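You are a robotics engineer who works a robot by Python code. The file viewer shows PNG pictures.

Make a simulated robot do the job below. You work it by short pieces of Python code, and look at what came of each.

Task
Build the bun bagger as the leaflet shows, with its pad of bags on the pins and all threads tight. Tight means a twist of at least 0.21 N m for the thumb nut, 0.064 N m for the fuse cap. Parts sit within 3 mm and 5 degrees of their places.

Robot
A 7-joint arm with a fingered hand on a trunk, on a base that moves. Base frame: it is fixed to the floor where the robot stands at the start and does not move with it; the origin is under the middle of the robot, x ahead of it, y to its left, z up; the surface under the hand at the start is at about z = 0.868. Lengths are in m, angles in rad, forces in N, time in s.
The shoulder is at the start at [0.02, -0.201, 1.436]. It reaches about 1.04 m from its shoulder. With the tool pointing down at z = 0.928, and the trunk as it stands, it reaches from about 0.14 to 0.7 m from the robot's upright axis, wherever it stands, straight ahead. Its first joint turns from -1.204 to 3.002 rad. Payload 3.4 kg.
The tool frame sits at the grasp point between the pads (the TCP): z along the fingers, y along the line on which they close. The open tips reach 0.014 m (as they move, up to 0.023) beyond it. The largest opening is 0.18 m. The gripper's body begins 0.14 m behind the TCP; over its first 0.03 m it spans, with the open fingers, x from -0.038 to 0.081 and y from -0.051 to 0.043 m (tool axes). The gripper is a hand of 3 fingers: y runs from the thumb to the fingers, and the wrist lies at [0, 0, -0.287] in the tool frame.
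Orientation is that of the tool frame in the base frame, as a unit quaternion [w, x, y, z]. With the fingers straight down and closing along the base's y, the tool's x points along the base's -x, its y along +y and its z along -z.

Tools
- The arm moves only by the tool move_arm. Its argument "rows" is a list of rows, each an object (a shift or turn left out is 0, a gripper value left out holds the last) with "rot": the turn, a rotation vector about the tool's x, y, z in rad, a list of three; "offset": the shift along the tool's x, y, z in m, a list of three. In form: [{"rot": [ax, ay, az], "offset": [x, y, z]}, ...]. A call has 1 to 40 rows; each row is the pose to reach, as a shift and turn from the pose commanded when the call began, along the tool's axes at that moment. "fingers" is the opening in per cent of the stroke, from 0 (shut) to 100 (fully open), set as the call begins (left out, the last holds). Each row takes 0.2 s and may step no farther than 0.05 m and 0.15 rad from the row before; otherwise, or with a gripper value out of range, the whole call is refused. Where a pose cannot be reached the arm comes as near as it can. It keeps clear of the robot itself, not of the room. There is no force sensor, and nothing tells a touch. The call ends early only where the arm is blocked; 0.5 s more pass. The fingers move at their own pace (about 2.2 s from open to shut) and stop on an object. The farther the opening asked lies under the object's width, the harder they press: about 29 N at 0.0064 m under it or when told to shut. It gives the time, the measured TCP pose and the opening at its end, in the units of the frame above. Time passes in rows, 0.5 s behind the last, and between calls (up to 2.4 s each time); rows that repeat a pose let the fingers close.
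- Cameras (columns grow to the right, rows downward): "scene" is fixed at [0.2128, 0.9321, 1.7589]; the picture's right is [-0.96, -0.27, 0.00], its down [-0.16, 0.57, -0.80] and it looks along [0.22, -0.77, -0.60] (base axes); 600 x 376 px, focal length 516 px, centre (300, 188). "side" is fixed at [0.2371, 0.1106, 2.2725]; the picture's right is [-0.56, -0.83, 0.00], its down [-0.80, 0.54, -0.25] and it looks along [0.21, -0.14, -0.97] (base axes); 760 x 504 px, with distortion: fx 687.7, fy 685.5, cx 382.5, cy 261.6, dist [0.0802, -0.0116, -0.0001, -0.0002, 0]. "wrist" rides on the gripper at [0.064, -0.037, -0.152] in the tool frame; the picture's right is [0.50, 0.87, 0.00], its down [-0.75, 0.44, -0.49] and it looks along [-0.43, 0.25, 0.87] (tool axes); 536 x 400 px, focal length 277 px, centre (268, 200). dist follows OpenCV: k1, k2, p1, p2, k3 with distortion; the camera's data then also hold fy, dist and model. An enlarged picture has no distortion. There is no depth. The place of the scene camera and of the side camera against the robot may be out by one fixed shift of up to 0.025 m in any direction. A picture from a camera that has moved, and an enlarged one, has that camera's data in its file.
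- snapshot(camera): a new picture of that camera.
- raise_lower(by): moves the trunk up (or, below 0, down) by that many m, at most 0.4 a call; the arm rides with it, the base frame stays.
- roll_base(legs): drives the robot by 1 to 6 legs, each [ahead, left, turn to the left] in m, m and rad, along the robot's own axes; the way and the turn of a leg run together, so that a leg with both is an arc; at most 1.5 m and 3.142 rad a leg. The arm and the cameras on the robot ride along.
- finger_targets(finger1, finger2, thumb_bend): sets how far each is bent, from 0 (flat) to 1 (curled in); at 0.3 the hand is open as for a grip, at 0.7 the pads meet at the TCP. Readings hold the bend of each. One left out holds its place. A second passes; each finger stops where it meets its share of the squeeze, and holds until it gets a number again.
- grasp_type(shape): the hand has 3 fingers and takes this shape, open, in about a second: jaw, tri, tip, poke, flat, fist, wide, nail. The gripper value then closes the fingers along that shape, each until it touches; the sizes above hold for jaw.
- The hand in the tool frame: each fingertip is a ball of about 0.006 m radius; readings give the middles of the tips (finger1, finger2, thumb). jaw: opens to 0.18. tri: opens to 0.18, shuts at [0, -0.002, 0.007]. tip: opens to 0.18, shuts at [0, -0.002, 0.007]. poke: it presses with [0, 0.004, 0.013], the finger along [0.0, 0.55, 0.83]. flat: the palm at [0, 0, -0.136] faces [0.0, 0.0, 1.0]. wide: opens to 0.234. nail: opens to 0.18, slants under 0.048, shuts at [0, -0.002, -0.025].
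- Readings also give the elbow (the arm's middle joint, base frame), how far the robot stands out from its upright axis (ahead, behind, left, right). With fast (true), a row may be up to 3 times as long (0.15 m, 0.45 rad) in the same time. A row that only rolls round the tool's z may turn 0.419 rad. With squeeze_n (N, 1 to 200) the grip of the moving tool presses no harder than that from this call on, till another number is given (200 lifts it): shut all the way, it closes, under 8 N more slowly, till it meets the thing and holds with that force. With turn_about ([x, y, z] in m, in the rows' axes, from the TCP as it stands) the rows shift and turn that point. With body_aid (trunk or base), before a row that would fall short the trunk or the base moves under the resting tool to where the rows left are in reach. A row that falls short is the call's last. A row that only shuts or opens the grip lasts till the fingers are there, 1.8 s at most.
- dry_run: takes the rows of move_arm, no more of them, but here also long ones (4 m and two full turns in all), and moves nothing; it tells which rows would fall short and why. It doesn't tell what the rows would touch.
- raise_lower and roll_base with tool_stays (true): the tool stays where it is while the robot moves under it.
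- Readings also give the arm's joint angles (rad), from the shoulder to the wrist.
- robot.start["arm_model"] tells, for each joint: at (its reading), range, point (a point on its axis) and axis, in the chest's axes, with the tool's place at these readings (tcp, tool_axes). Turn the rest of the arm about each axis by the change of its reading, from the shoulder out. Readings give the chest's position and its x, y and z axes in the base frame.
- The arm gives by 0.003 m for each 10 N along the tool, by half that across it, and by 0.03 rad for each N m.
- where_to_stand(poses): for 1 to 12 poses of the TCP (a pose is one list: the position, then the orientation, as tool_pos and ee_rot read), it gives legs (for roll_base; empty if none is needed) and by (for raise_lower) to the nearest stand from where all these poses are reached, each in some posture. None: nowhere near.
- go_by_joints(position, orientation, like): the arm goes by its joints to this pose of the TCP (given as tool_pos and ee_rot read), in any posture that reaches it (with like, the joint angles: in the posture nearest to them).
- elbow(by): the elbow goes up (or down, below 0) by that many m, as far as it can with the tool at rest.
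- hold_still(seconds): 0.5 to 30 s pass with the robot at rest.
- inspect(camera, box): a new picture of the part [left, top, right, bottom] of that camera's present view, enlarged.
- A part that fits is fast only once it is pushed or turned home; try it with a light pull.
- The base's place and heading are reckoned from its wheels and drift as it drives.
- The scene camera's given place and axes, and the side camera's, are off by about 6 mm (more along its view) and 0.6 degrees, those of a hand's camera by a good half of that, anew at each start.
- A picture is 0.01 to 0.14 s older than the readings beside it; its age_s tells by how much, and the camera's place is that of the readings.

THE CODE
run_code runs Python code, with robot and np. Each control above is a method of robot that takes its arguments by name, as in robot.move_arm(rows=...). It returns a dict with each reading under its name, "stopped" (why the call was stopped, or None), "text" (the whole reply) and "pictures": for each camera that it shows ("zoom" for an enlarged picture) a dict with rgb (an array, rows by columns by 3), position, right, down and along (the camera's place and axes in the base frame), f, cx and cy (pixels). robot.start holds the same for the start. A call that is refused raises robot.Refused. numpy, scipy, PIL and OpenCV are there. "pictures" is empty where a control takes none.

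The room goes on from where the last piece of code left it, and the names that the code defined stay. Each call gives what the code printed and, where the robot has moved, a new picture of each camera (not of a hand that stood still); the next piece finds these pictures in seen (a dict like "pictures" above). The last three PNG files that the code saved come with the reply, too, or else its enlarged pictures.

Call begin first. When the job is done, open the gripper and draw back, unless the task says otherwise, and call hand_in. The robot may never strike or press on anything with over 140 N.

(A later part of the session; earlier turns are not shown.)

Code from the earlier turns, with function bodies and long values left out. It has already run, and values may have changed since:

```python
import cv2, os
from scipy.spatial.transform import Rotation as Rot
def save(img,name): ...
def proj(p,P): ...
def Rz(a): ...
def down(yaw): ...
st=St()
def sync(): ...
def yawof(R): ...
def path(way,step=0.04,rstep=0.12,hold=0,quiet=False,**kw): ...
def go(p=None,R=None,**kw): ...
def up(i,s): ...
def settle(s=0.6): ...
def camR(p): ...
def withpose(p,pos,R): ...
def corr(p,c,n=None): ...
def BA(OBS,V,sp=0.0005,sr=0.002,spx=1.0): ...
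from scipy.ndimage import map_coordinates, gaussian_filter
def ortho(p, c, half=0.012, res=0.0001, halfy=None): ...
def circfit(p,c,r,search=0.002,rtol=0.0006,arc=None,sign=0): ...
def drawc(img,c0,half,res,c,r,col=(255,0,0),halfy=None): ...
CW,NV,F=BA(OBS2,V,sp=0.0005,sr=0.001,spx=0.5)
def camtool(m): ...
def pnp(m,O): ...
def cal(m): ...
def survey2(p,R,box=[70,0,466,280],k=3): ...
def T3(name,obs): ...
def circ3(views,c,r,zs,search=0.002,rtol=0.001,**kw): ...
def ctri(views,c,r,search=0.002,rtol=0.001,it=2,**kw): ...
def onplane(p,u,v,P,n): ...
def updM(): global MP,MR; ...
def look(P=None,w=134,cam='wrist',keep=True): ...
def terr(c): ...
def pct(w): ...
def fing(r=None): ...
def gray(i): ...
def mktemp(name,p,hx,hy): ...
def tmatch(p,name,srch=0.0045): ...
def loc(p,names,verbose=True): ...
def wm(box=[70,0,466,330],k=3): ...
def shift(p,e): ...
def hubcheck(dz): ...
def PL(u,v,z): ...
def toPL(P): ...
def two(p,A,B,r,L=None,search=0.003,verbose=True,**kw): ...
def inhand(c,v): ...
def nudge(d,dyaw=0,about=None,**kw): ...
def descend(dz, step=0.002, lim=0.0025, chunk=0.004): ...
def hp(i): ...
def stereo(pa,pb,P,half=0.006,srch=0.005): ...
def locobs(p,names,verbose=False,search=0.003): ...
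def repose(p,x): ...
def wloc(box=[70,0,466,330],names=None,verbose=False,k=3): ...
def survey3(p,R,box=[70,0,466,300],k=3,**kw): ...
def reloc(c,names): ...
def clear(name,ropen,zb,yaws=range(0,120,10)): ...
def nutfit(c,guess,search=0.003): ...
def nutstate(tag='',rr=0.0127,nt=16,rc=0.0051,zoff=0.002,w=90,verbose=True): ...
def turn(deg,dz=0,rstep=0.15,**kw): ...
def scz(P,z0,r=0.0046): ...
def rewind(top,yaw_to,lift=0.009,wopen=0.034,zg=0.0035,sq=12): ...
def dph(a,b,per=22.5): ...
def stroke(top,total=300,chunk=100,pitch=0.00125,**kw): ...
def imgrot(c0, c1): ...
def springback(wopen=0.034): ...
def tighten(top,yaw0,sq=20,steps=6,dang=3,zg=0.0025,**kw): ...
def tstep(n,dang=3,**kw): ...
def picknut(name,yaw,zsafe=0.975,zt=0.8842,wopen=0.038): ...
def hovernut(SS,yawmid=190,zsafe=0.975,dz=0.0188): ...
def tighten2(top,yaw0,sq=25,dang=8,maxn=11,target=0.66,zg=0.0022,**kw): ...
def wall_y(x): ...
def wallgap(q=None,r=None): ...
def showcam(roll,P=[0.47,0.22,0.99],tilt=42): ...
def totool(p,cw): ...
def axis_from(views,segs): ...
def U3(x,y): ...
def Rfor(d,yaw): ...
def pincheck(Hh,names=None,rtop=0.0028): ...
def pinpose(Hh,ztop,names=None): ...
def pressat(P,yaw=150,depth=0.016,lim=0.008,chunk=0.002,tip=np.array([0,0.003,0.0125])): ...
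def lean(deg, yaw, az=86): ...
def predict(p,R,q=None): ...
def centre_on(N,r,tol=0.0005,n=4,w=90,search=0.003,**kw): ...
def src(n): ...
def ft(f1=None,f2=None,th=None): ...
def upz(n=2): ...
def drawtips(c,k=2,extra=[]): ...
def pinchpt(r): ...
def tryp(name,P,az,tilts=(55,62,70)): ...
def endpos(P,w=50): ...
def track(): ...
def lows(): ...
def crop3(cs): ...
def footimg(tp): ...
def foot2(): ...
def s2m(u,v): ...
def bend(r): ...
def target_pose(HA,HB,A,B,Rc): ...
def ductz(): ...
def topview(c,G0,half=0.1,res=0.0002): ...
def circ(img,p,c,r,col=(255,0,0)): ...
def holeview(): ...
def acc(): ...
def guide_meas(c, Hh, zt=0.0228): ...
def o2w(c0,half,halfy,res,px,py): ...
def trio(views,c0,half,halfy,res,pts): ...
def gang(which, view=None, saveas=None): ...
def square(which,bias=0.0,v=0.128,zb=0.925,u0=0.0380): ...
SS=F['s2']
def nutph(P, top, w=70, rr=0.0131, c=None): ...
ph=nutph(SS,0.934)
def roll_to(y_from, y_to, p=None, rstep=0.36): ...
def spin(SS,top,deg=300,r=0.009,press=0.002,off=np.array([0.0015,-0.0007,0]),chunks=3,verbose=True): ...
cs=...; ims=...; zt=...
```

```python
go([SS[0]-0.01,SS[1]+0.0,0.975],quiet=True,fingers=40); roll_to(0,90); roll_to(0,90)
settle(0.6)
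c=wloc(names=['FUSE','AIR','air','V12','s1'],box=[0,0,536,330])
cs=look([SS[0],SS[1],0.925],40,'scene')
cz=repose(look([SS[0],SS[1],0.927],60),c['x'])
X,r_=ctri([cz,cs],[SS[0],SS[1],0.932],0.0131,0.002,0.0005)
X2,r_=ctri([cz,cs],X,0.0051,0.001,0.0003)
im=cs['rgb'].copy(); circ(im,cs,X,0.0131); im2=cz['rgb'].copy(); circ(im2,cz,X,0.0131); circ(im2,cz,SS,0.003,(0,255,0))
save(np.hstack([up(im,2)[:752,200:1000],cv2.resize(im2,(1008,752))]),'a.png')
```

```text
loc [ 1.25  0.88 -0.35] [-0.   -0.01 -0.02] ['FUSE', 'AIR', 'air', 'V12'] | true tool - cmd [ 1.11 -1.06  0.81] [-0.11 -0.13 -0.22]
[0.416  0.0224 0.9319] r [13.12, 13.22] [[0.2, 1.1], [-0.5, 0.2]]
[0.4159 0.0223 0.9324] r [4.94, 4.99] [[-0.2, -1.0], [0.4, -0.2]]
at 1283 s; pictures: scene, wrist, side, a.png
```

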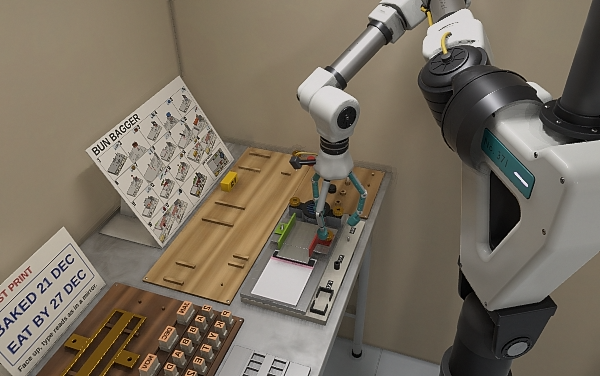

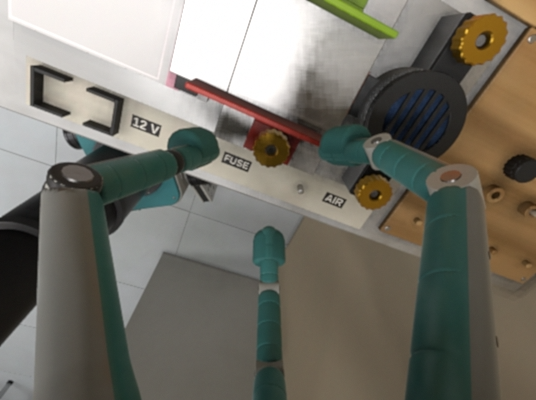

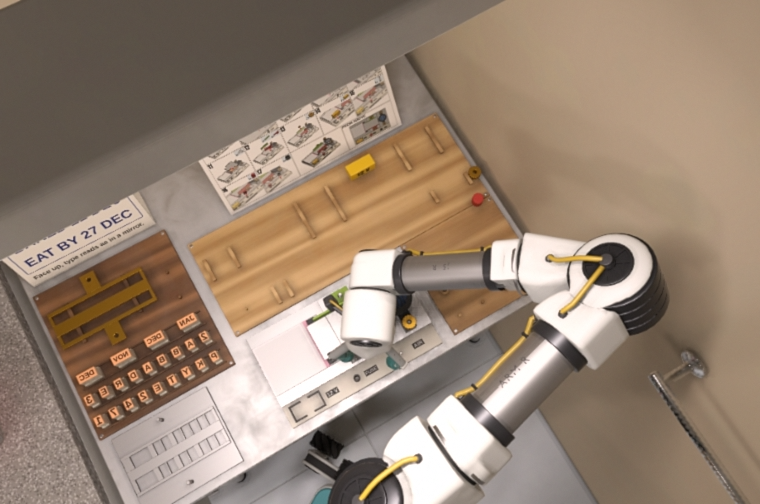

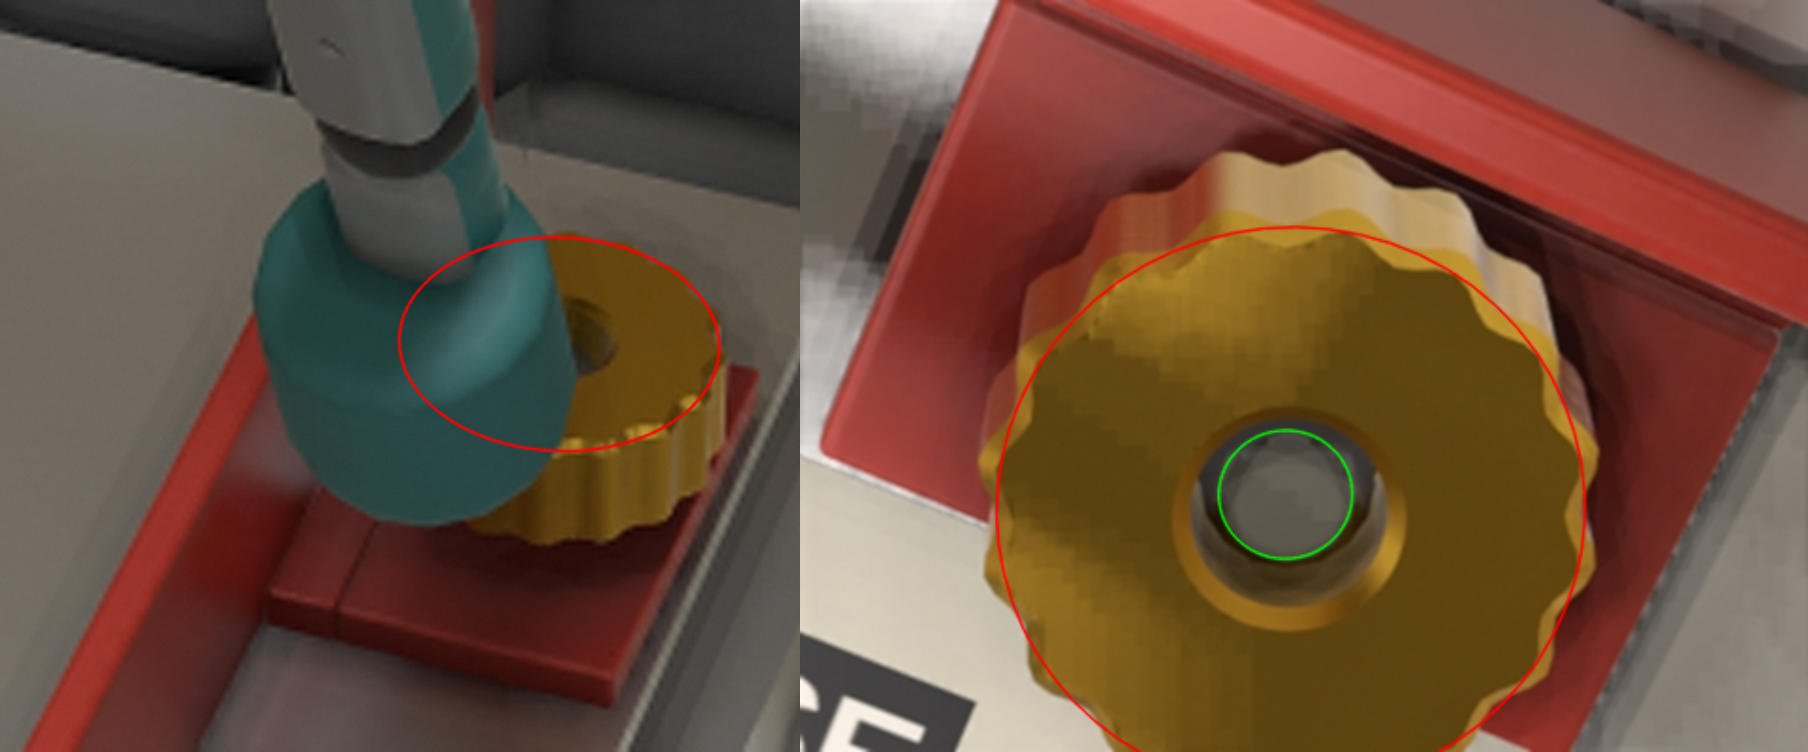

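```python
OF2=np.array([0.0012,-0.0007,0])
def setyaw(y):
    d=(y-yawof(st.R)+180)%360-180
    if abs(d)>0.01: roll_to(0,d)
def st_line(SS,top,tag=''):
    ph,a,n1,c=nutph(SS,top,w=70); tips=np.array(st.r['fingertips'])*1000
    tw=np.degrees(Rot.from_matrix(c['tR']@st.R.T).as_rotvec()[2]); nt=c['tR'].T@(n1-c['tp'])*1000
    print(tag,'yaw %.0f ph %.1f(%.0f) tw %.2f'%(yawof(st.R)%360,ph%22.5,a,tw),'nut in hand',np.round(nt[:2],1),'up %.1f'%((c['tp'][2]-st.p[2])*1000),np.round(tips[:,:2]).tolist(),st.r['stopped'] or '')
    return dict(ph=ph,tw=tw,c=c,nt=nt,tips=tips)
top=0.9323; Y0=85.4; A=44
setyaw(Y0+A)
go([SS[0]-OF2[0],SS[1]-OF2[1],0.96],quiet=True,squeeze_n=14)
ft(bend(0.0245),bend(0.0245),bend(0.048))
go([st.p[0],st.p[1],top+0.003],step=0.005); settle(0.5)
L=[st_line(SS,top,'open')]
ft(bend(0.010),bend(0.010),None)
L.append(st_line(SS,top,'shut'))
for i in range(4):
    turn(22.0,rstep=0.1); L.append(st_line(SS,top))
ft(bend(0.0245),bend(0.0245),None); L.append(st_line(SS,top,'open'))
save(np.vstack([np.hstack([l['c']['rgb'] for l in L[:3]]),np.hstack([l['c']['rgb'] for l in L[4:7]])]),'a.png')
gang('r')
```

```text
bend [0.62, 0.62, 0.51] [[22.0, 12.2, 7.2], [-21.0, 13.0, 6.7], [-0.3, -49.3, 7.0]] None
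t 1286.8 p [0.4156 0.0238 0.9367] yaw 129.2 z [-0.002  0.001 -1.   ] w 0.0497 err [0.5 0.4 1.4] rerr [ 0.05  0.1  -0.22] q [ 1.11  1.91 -1.8   2.28 -1.93  0.98  0.25] elb [ 0.27 -0.22  1.44] 
open yaw 129 ph 9.1(5) tw -0.17 nut in hand [0.6 0.5] up 1.2 [[22.0, 12.0], [-21.0, 12.0], [-0.0, -49.0]] 
bend [0.64, 0.66, 0.51] [[16.8, 8.1, 8.6], [-14.4, 7.9, 9.0], [-0.3, -49.3, 7.0]] None
shut yaw 129 ph 8.9(5) tw -0.11 nut in hand [ 1.9 -1.5] up 1.0 [[17.0, 8.0], [-14.0, 8.0], [-0.0, -49.0]] 
 yaw 107 ph 21.4(6) tw -0.00 nut in hand [ 0.3 -1.6] up 0.7 [[17.0, 5.0], [-12.0, 10.0], [-0.0, -49.0]] 
 yaw 85 ph 22.4(7) tw -0.14 nut in hand [ 0.5 -1.8] up 0.5 [[17.0, 5.0], [-12.0, 10.0], [-0.0, -49.0]] 
 yaw 63 ph 1.4(6) tw 0.04 nut in hand [ 0.9 -1.2] up 0.9 [[17.0, 5.0], [-12.0, 10.0], [-0.0, -49.0]] 
 yaw 41 ph 2.1(10) tw -0.17 nut in hand [ 0.3 -1.9] up 0.5 [[17.0, 5.0], [-12.0, 10.0], [-0.0, -49.0]] 
bend [0.62, 0.62, 0.51] [[20.2, 11.3, 8.5], [-21.6, 13.3, 7.5], [-0.3, -49.3, 7.0]] None
open yaw 41 ph 1.9(8) tw -0.03 nut in hand [0.1 0.2] up 0.8 [[20.0, 11.0], [-22.0, 13.0], [-0.0, -49.0]] 
guide r angle -0.53  wall centre u -37.8 n 73 v range [ 52. 158.]
at 1295 s; pictures: scene, wrist, side, a.png
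```

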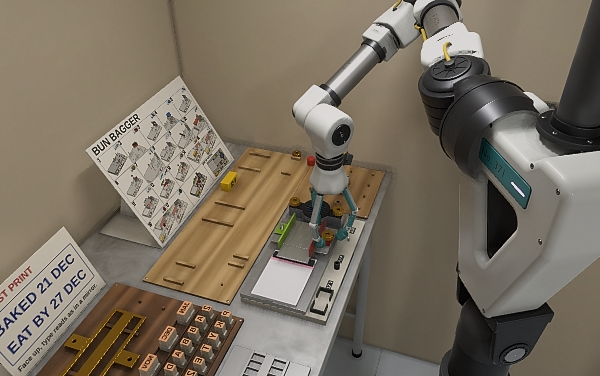

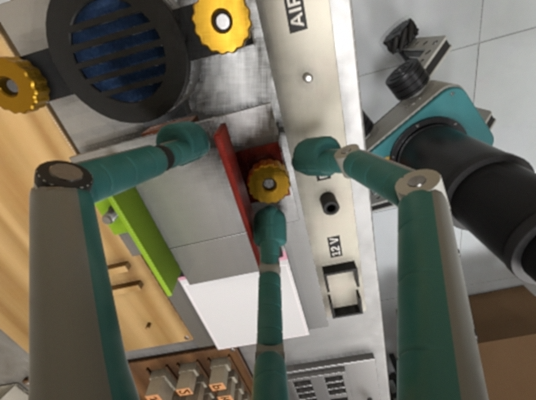

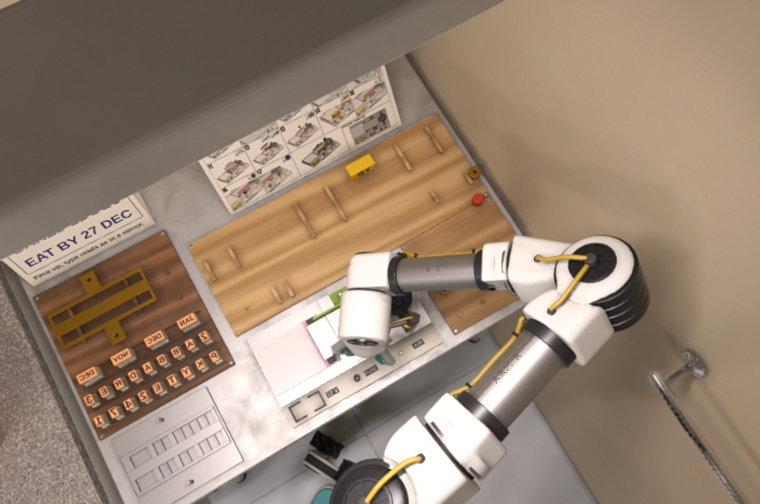

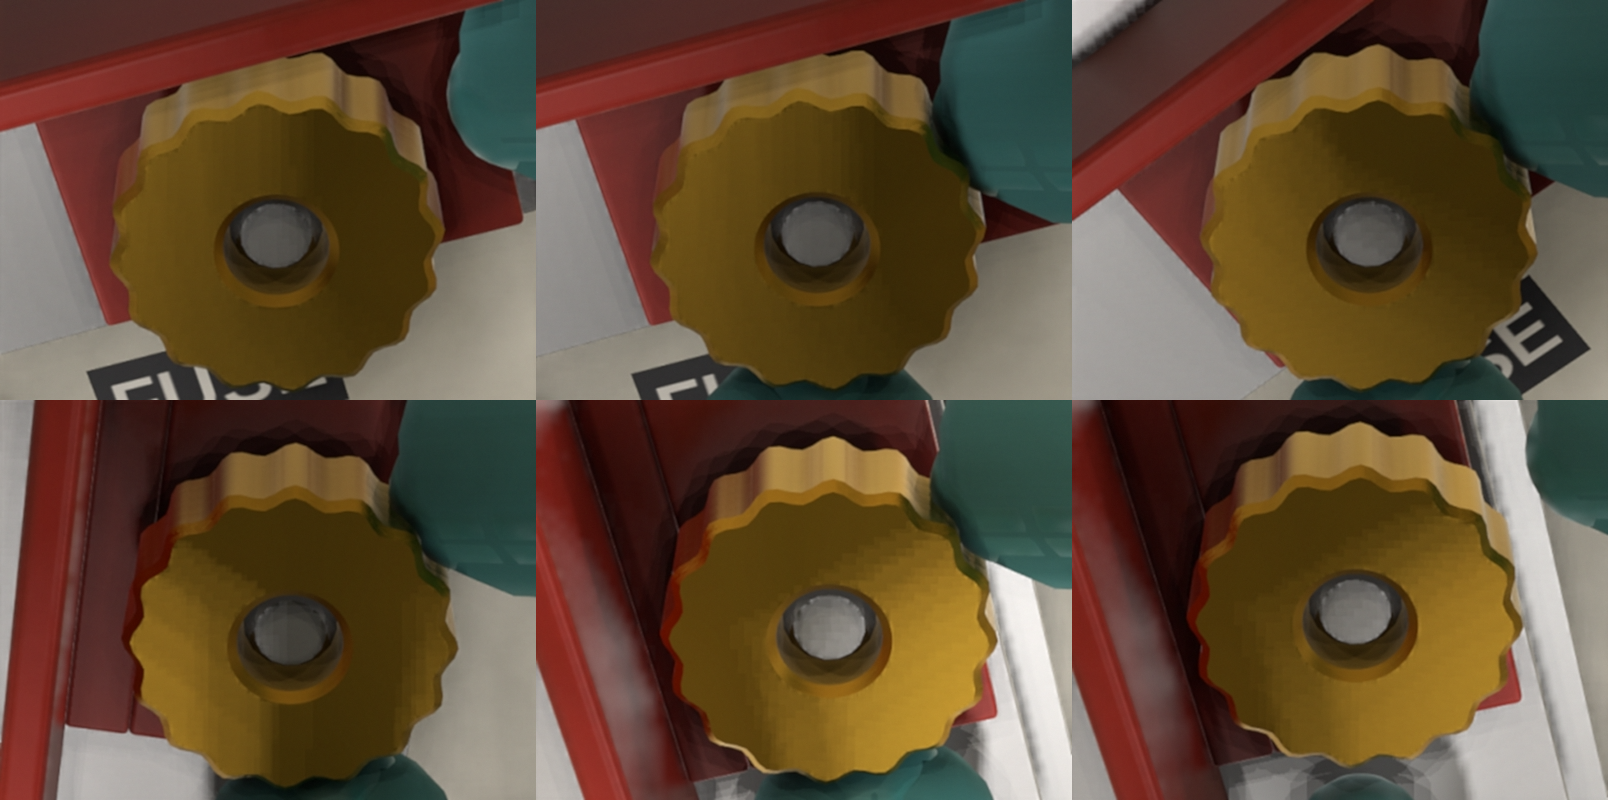

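```python
def ftq(f1=None,f2=None,th=None):
    kw={k:v for k,v in dict(finger1=f1,finger2=f2,thumb_bend=th).items() if v is not None}
    st.r=robot.finger_targets(**kw); return st.r
def defl(tips,nt=(0,0)):
    a1=np.degrees(np.arctan2(tips[0][1]-nt[1],tips[0][0]-nt[0])); a2=np.degrees(np.arctan2(tips[1][1]-nt[1],tips[1][0]-nt[0]))
    return 90-(a1+a2)/2
def sidestroke(SS,top,Y0,A=44,zg=0.003):
    setyaw(Y0+A); go([st.p[0],st.p[1],top+zg],quiet=True)
    ftq(bend(0.010),bend(0.010))
    turn(2*A-22,-0.0002,rstep=0.2); a=nutph(SS,top,w=70)[0]
    turn(22,rstep=0.2); b,_,n1,c=nutph(SS,top,w=70); tips=np.array(st.r['fingertips'])*1000
    tw=np.degrees(Rot.from_matrix(c['tR']@st.R.T).as_rotvec()[2]); d=defl(tips); lag=(b-a-0.5+11.25)%22.5-11.25
    print('top %.4f lag %.1f defl %.0f tw %.2f up %.1f'%(top,lag,d,tw,(c['tp'][2]-st.p[2])*1000),np.round(tips[:2,:2]).tolist(),st.r['stopped'] or '')
    ftq(bend(0.0245),bend(0.0245))
    return abs(lag)>4 or d>20 or st.r['stopped']
top=0.9320
for k in range(7):
    if sidestroke(SS,top,Y0): break
    top-=0.00026
gang('r'); zt,cs=scz(SS,top); save(cs['rgb'],'a.png')
```

```text
top 0.9320 lag -0.2 defl 8 tw 0.13 up 0.2 [[16.0, 6.0], [-14.0, 11.0]] 
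top 0.9317 lag -0.9 defl 8 tw 0.11 up 0.1 [[16.0, 7.0], [-12.0, 10.0]] 
top 0.9315 lag -0.8 defl 6 tw 0.11 up 0.3 [[16.0, 6.0], [-14.0, 9.0]] 
top 0.9312 lag 1.1 defl 7 tw 0.29 up -0.9 [[16.0, 7.0], [-14.0, 10.0]] 
top 0.9310 lag -0.5 defl 5 tw -0.05 up 1.7 [[16.0, 8.0], [-15.0, 10.0]] 
top 0.9307 lag 0.8 defl 7 tw 0.07 up 0.4 [[16.0, 6.0], [-15.0, 10.0]] 
top 0.9304 lag -1.6 defl 7 tw 0.01 up 0.7 [[16.0, 7.0], [-14.0, 10.0]] 
guide r angle -0.52  wall centre u -37.8 n 72 v range [ 52. 158.]
   scene top z 0.9300 lat 0.7 r 4.56 s 1.90
at 1341 s; pictures: scene, wrist, side, a.png
```

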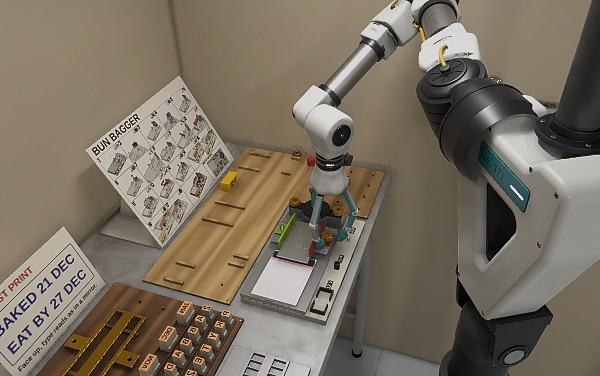

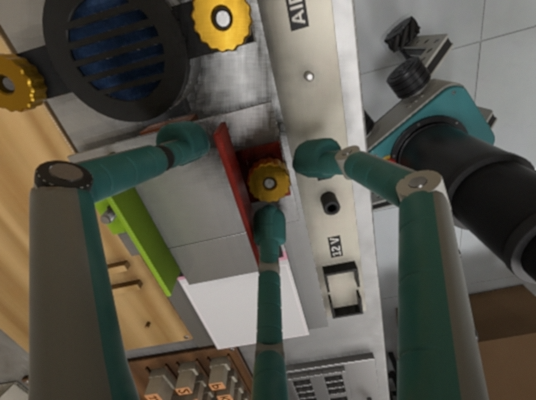

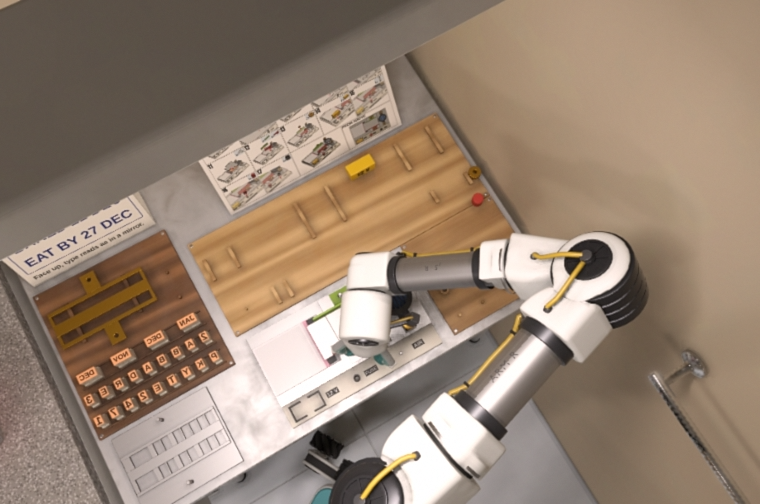

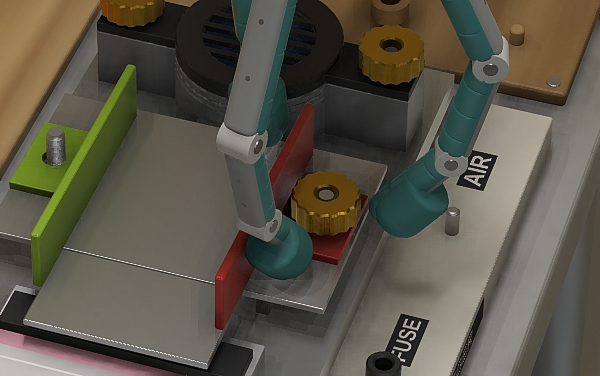

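```python
for k in range(9):
    hit=sidestroke(SS,top,Y0,zg=0.0033)
    if hit: break
    top-=0.00026
gang('r'); zt,cs=scz(SS,top); save(cs['rgb'],'a.png')
```

```text
top 0.9302 lag 2.1 defl 6 tw 0.29 up 0.5 [[16.0, 6.0], [-15.0, 9.0]] 
top 0.9299 lag -4.1 defl 2 tw 0.18 up -0.8 [[15.0, 7.0], [-15.0, 8.0]] 
guide r angle -22.11  wall centre u -35.5 n 24 v range [52. 89.]
   scene top z 0.9297 lat 0.7 r 4.52 s 1.83
at 1353 s; pictures: scene, wrist, side, a.png
```

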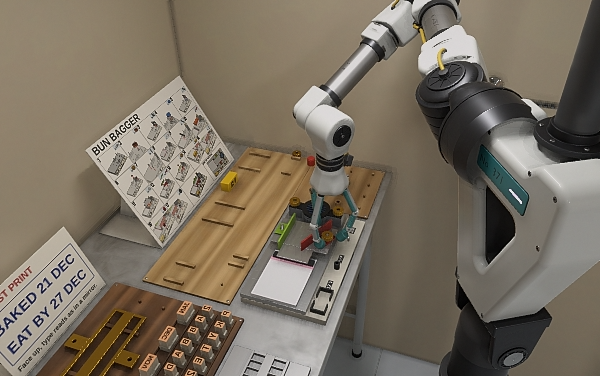

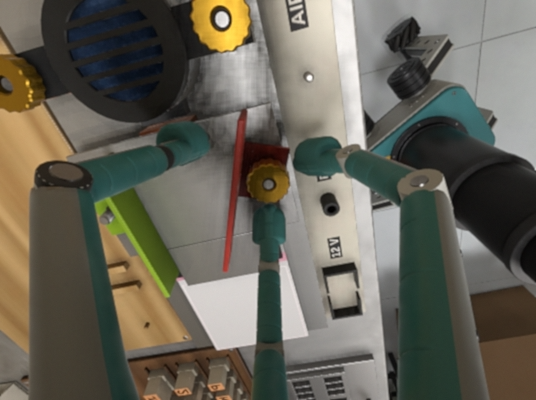

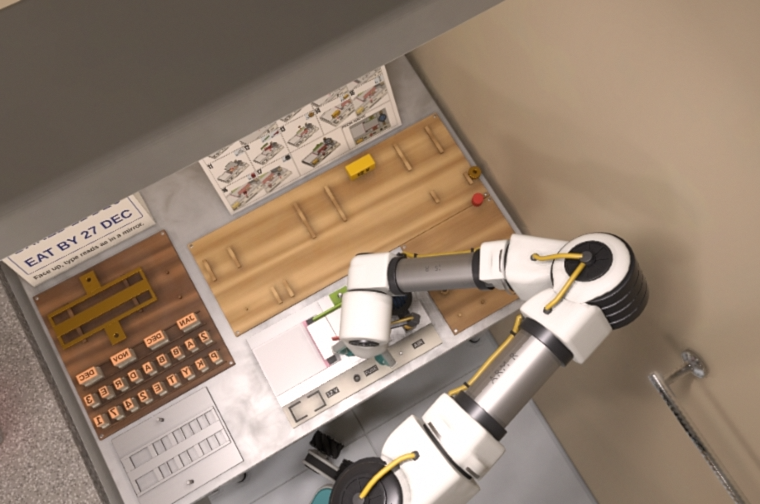

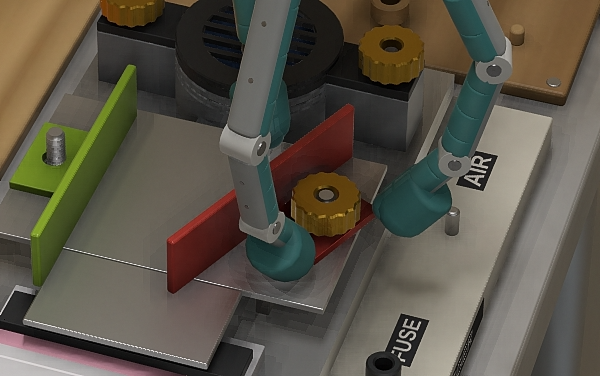

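```python
go(st.p+[0,0,0.03],step=0.006,quiet=True)
go([SS[0]+0.01,SS[1]-0.02,0.985],quiet=True,fingers=50); setyaw(60); settle(0.6)
c=wloc(names=['FUSE','AIR','air','V12','s1'],box=[0,0,536,330])
cs=look([SS[0],SS[1],0.925],50,'scene')
cz=repose(look([SS[0],SS[1],0.922],100),c['x'])
X,r_=ctri([cz,cs],[SS[0],SS[1],0.9297],0.0131,0.002,0.0005)
save(np.hstack([cv2.resize(cs['rgb'],(957,600)),cv2.resize(cz['rgb'],(804,600))]),'a.png')
print({k:np.round(F[k],4) for k in ('d1','d2','s3') if k in F})
for k in ('d1','d2'):
    cs2=look(F[k],40,'scene'); ctri([c,cs2],F[k]+[0,0,0.0036],0.0131,0.003,0.0005)
```

```text
loc [ 0.17  0.13 -0.26] [ 0.01 -0.   -0.  ] ['FUSE', 'AIR', 'V12'] | true tool - cmd [ 1.14 -0.56 -0.2 ] [-0.23 -0.19 -0.13]
[0.4161 0.0227 0.9301] r [13.03, 12.95] [[1.7, -0.3], [-1.3, -0.1]]
{'d1': array([0.6017, 0.0274, 0.8841]), 'd2': array([ 0.5984, -0.0294,  0.8841]), 's3': array([ 0.5245, -0.076 ,  0.9332])}
[0.5962 0.0298 0.893 ] r [13.32, 13.29] [[2.2, -0.1], [-2.9, -2.3]]
[ 0.5936 -0.0255  0.888 ] r [13.33, 13.42] [[0.4, 0.0], [-0.5, -0.4]]
at 1357 s; pictures: scene, wrist, side, a.png
```

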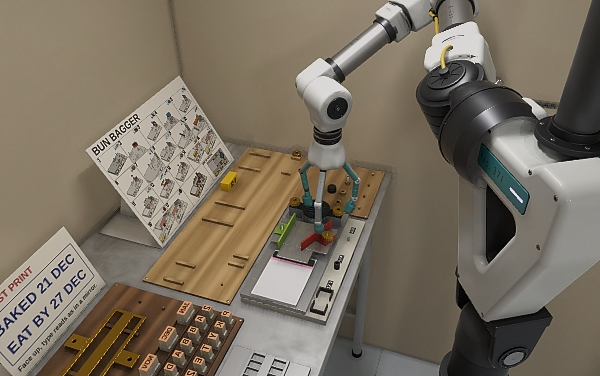

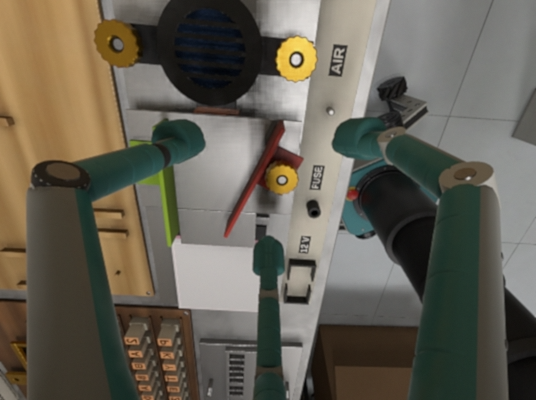

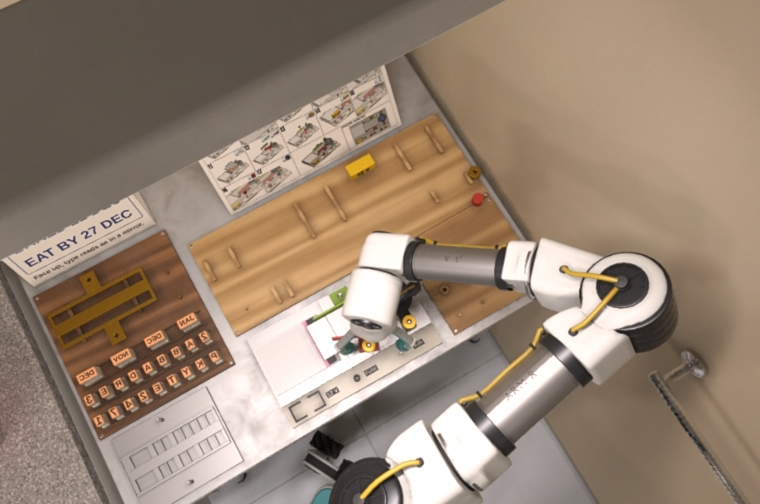

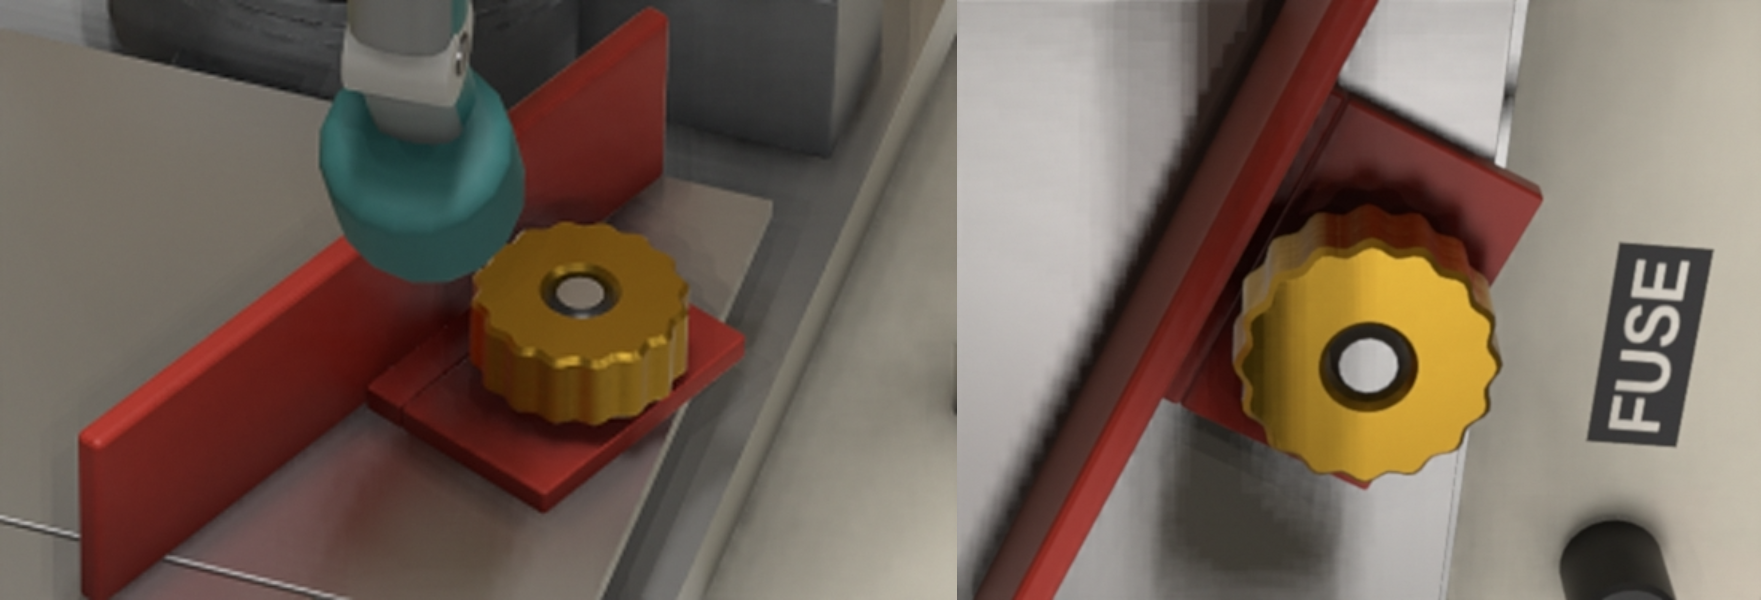

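```python
def swing(which,a0,a1=0.3,v=0.128,zb=0.925,u0=0.0382,top=0.930,sq=8):
    s=1 if which=='g' else -1; S=F['s1' if s>0 else 's2']
    def pose(a):
        R=down((85.4 if s>0 else 265.4)+0.25+a); W=S+Rz(a)@(PL(s*u0,v,0.93)-PL(toPL(S)[0],toPL(S)[1],0.93)); W[2]=zb+0.007
        return W-R[:,1]*0.004-np.array([0.0010,-0.0005,0]),R
    p,R=pose(a0); y0=yawof(st.R)%360; yaw=yawof(R)%360
    way=[(np.array([st.p[0],st.p[1],0.975]),st.R)]+[(np.array([st.p[0],st.p[1],0.975])*(1-t)+np.array([p[0],p[1],0.975])*t,down(y0+(yaw-y0)*t)) for t in (0.33,0.66,1)]
    path(way,quiet=True,rstep=0.14,fingers=25,squeeze_n=sq)
    ftq(bend(0.038),bend(0.038),bend(0.014))
    go(p,R,step=0.008,quiet=True); settle(0.5); print('ph before %.1f'%(nutph(S,top)[0]%22.5))
    ftq(bend(0.030),bend(0.030),None); ftq(bend(0.0255),bend(0.0255),0.695)
    n=max(1,int(np.ceil(abs(a1-a0)/7)))
    for i in range(1,n+1):
        go(*pose(a0+(a1-a0)*i/n),step=0.002,quiet=True); ph,_,_,c=nutph(S,top)
        print(' a %.0f ph %.1f'%(a0+(a1-a0)*i/n,ph%22.5),np.round((c['tp']-st.p)*1000,1),np.round(np.array(st.r['fingertips'])*1000).tolist())
    ftq(bend(0.0245),bend(0.0245),0.702); ftq(None,None,0.712); print(' ph %.1f'%(nutph(S,top)[0]%22.5),np.round(np.array(st.r['fingertips'])*1000).tolist())
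    ftq(None,None,bend(0.014)); ftq(bend(0.036),bend(0.036),None)
    go([st.p[0],st.p[1],0.975],step=0.012,quiet=True); settle(0.5)
swing('r',-22,0.5)
go(st.p+[0,-0.05,0.01],quiet=True); settle(0.5); gang('r')
```

```text
ph before 22.2
 a -16 ph 22.2 [ 3.3 -1.5 -0.1] [[23.0, 12.0, 7.0], [-22.0, 12.0, 7.0], [-0.0, -9.0, 6.0]]
 a -11 ph 22.0 [1.1 0.4 0. ] [[23.0, 12.0, 7.0], [-22.0, 12.0, 7.0], [-0.0, -9.0, 6.0]]
 a -5 ph 21.8 [ 1.9 -0.2  0.2] [[23.0, 12.0, 7.0], [-22.0, 12.0, 7.0], [-0.0, -9.0, 6.0]]
 a 0 ph 21.8 [ 2.4 -0.3  0.2] [[23.0, 12.0, 7.0], [-22.0, 12.0, 7.0], [-0.0, -9.0, 6.0]]
 ph 0.6 [[21.0, 12.0, 8.0], [-21.0, 12.0, 6.0], [-0.0, -4.0, 6.0]]
guide r angle -0.50  wall centre u -38.4 n 107 v range [ 52. 158.]
at 1378 s; pictures: scene, wrist, side, 3945_zoom.png, 3948_zoom.png, 3955_zoom.png
```

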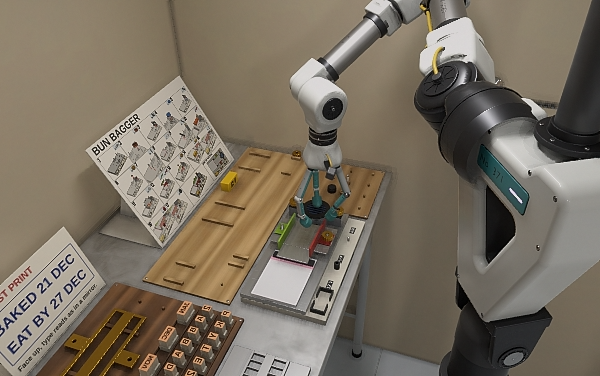

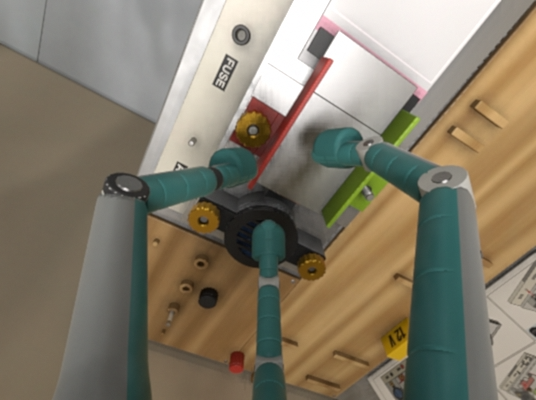

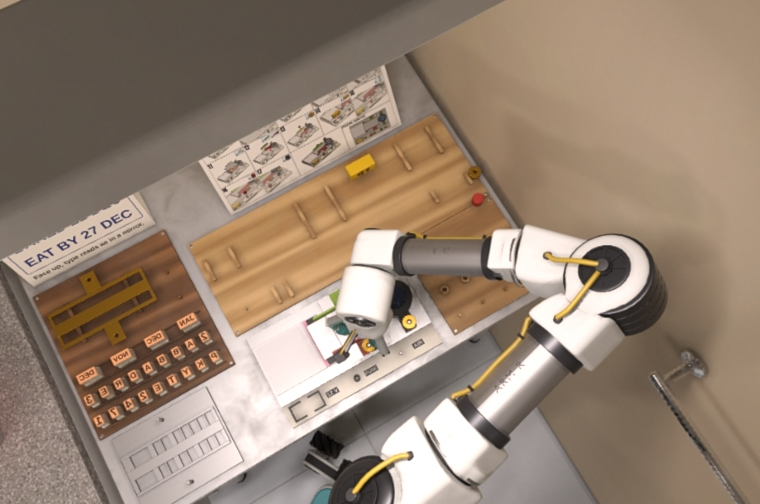

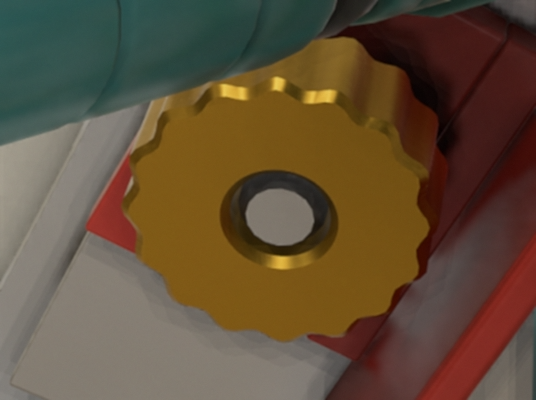

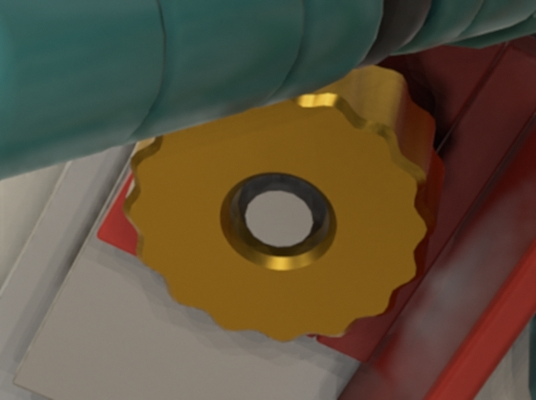

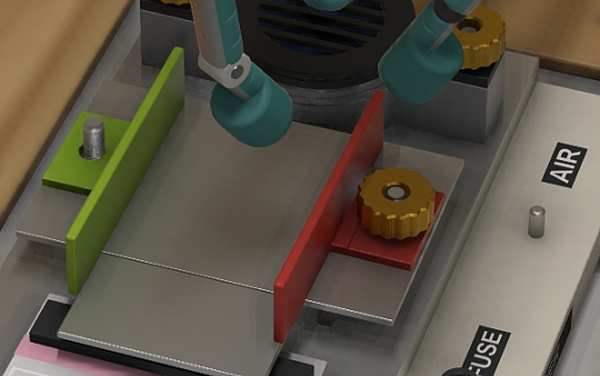

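```python
def sidestart(SS,Y0,ZC,A=44,sq=14):
    y0=yawof(st.R)%360; go([SS[0]-OF2[0],SS[1]-OF2[1],0.975],quiet=True,squeeze_n=sq)
    roll_to(y0,Y0+A)
    ftq(bend(0.0245),bend(0.0245),bend(0.048)); go([st.p[0],st.p[1],ZC],step=0.005,quiet=True)
ZC=0.9345; top=0.9298
sidestart(SS,Y0,ZC)
for k in range(6):
    hit=sidestroke(SS,top,Y0,zg=ZC-top); an=gang('r')
    if hit or an is None or abs(an)>2.5: break
    top-=0.00026
zt,cs=scz(SS,top); save(cs['rgb'],'a.png')
```

```text
top 0.9298 lag 0.1 defl 5 tw 0.03 up -0.3 [[16.0, 6.0], [-16.0, 10.0]] 
guide r angle -0.52  wall centre u -38.5 n 73 v range [ 52. 158.]
top 0.9295 lag 1.4 defl 8 tw 0.20 up 0.3 [[16.0, 7.0], [-13.0, 11.0]] 
guide r angle -0.57  wall centre u -38.5 n 72 v range [ 52. 158.]
top 0.9293 lag -9.9 defl 14 tw -0.21 up 0.7 [[16.0, 6.0], [-12.0, 12.0]] 
guide r angle -0.70  wall centre u -38.9 n 73 v range [ 52. 158.]
   scene top z 0.9295 lat 0.9 r 4.46 s 1.63
at 1403 s; pictures: scene, wrist, side, a.png
```

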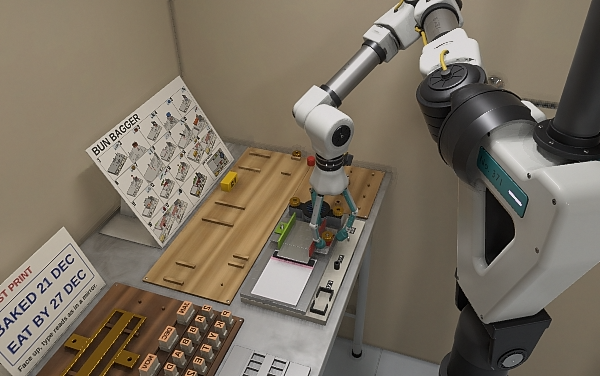

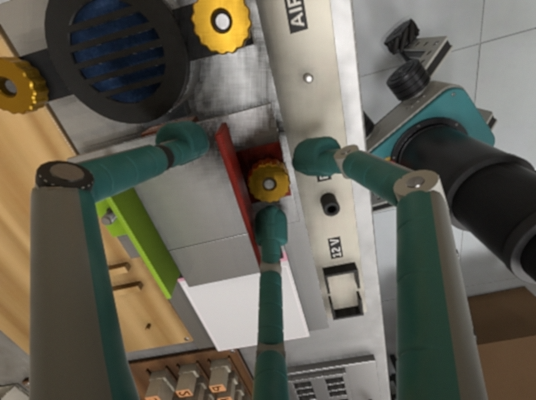

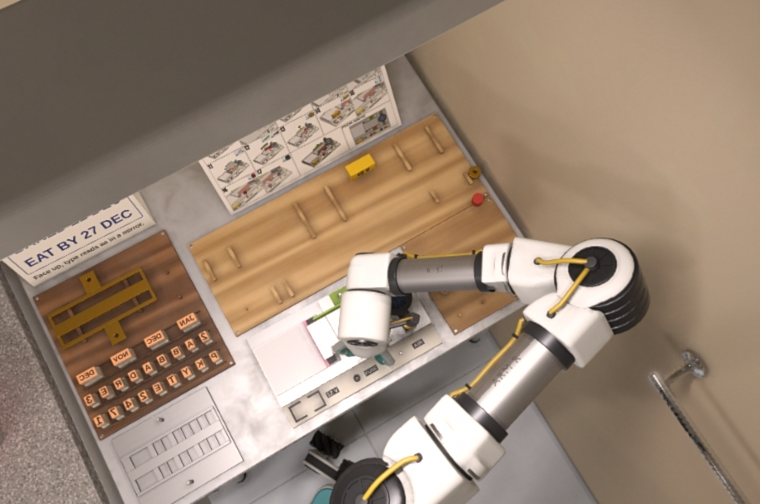

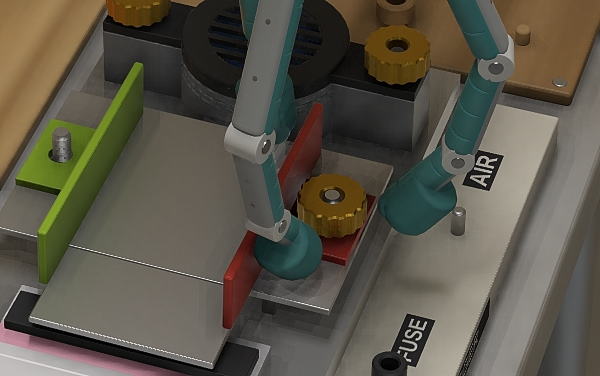

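```python
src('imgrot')
def tighten3(SS,top,Y0,ZC,sq=30,A=44,n=11,dang=8,push=0.0015,maxd=34):
    setyaw(Y0+A); go([SS[0]-OF2[0],SS[1]-OF2[1],ZC],quiet=True,squeeze_n=sq)
    L=[st_line(SS,top,'open')]
    ftq(bend(0.004),bend(0.004)); go(st.p-st.R[:,1]*push,quiet=True); L.append(st_line(SS,top,'shut'))
    for i in range(n):
        Rn=Rz(-dang)@st.R; go(np.array([SS[0]-OF2[0],SS[1]-OF2[1],ZC])-Rn[:,1]*push,Rn,rstep=0.07,quiet=True)
        L.append(st_line(SS,top,'    '))
        if defl(L[-1]['tips'],L[-1]['nt'])>maxd or st.r['stopped']: break
    c0=wm([0,0,536,270]); q0=st.r['joint angles']
    ftq(bend(0.0245),bend(0.0245)); settle(0.8); c1=wm([0,0,536,270]); print(q0,st.r['joint angles']); imgrot(c0,c1)
    go([SS[0]-OF2[0],SS[1]-OF2[1],ZC],quiet=True); L.append(st_line(SS,top,'open'))
    return L
top=0.9292
L=tighten3(SS,top,Y0,ZC,sq=30,n=9)
gang('r')
save(np.hstack([l['c']['rgb'] for l in (L[1],L[-2],L[-1])]),'a.png')
```

```text
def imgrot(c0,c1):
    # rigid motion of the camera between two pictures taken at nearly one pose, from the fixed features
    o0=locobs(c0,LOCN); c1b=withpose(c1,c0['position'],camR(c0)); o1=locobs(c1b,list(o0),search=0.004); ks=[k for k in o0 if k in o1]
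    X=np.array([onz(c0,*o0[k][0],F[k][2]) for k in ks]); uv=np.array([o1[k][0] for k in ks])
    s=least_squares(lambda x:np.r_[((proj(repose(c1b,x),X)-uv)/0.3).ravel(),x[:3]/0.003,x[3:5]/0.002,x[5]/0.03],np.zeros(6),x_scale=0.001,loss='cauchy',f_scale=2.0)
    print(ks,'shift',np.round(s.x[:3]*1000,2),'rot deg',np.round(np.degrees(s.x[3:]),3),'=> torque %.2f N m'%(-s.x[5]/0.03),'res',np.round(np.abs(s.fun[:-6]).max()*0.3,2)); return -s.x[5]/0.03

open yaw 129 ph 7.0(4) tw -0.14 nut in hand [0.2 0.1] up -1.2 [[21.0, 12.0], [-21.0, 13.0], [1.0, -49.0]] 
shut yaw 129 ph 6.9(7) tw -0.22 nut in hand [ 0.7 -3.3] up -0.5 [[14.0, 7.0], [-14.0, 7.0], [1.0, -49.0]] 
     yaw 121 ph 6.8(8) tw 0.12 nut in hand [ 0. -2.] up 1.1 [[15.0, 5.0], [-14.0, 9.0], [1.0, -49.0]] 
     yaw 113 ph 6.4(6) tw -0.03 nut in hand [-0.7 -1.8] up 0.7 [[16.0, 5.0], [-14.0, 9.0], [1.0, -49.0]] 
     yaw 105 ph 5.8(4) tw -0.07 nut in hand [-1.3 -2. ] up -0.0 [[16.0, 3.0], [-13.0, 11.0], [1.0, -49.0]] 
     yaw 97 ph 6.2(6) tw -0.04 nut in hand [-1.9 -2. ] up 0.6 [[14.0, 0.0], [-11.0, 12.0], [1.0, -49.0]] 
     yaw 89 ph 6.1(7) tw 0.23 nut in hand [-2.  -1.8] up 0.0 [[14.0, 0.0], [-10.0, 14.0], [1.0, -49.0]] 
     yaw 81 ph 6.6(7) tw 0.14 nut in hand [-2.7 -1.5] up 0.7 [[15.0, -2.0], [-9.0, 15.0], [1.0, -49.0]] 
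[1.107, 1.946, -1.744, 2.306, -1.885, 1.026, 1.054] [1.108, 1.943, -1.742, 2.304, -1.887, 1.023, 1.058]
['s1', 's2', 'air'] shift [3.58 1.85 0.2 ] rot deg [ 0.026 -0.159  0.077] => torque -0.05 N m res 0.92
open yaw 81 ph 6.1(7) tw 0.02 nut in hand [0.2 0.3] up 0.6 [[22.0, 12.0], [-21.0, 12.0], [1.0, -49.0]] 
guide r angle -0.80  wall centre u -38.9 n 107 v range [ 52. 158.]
at 1414 s; pictures: scene, wrist, side, a.png
```

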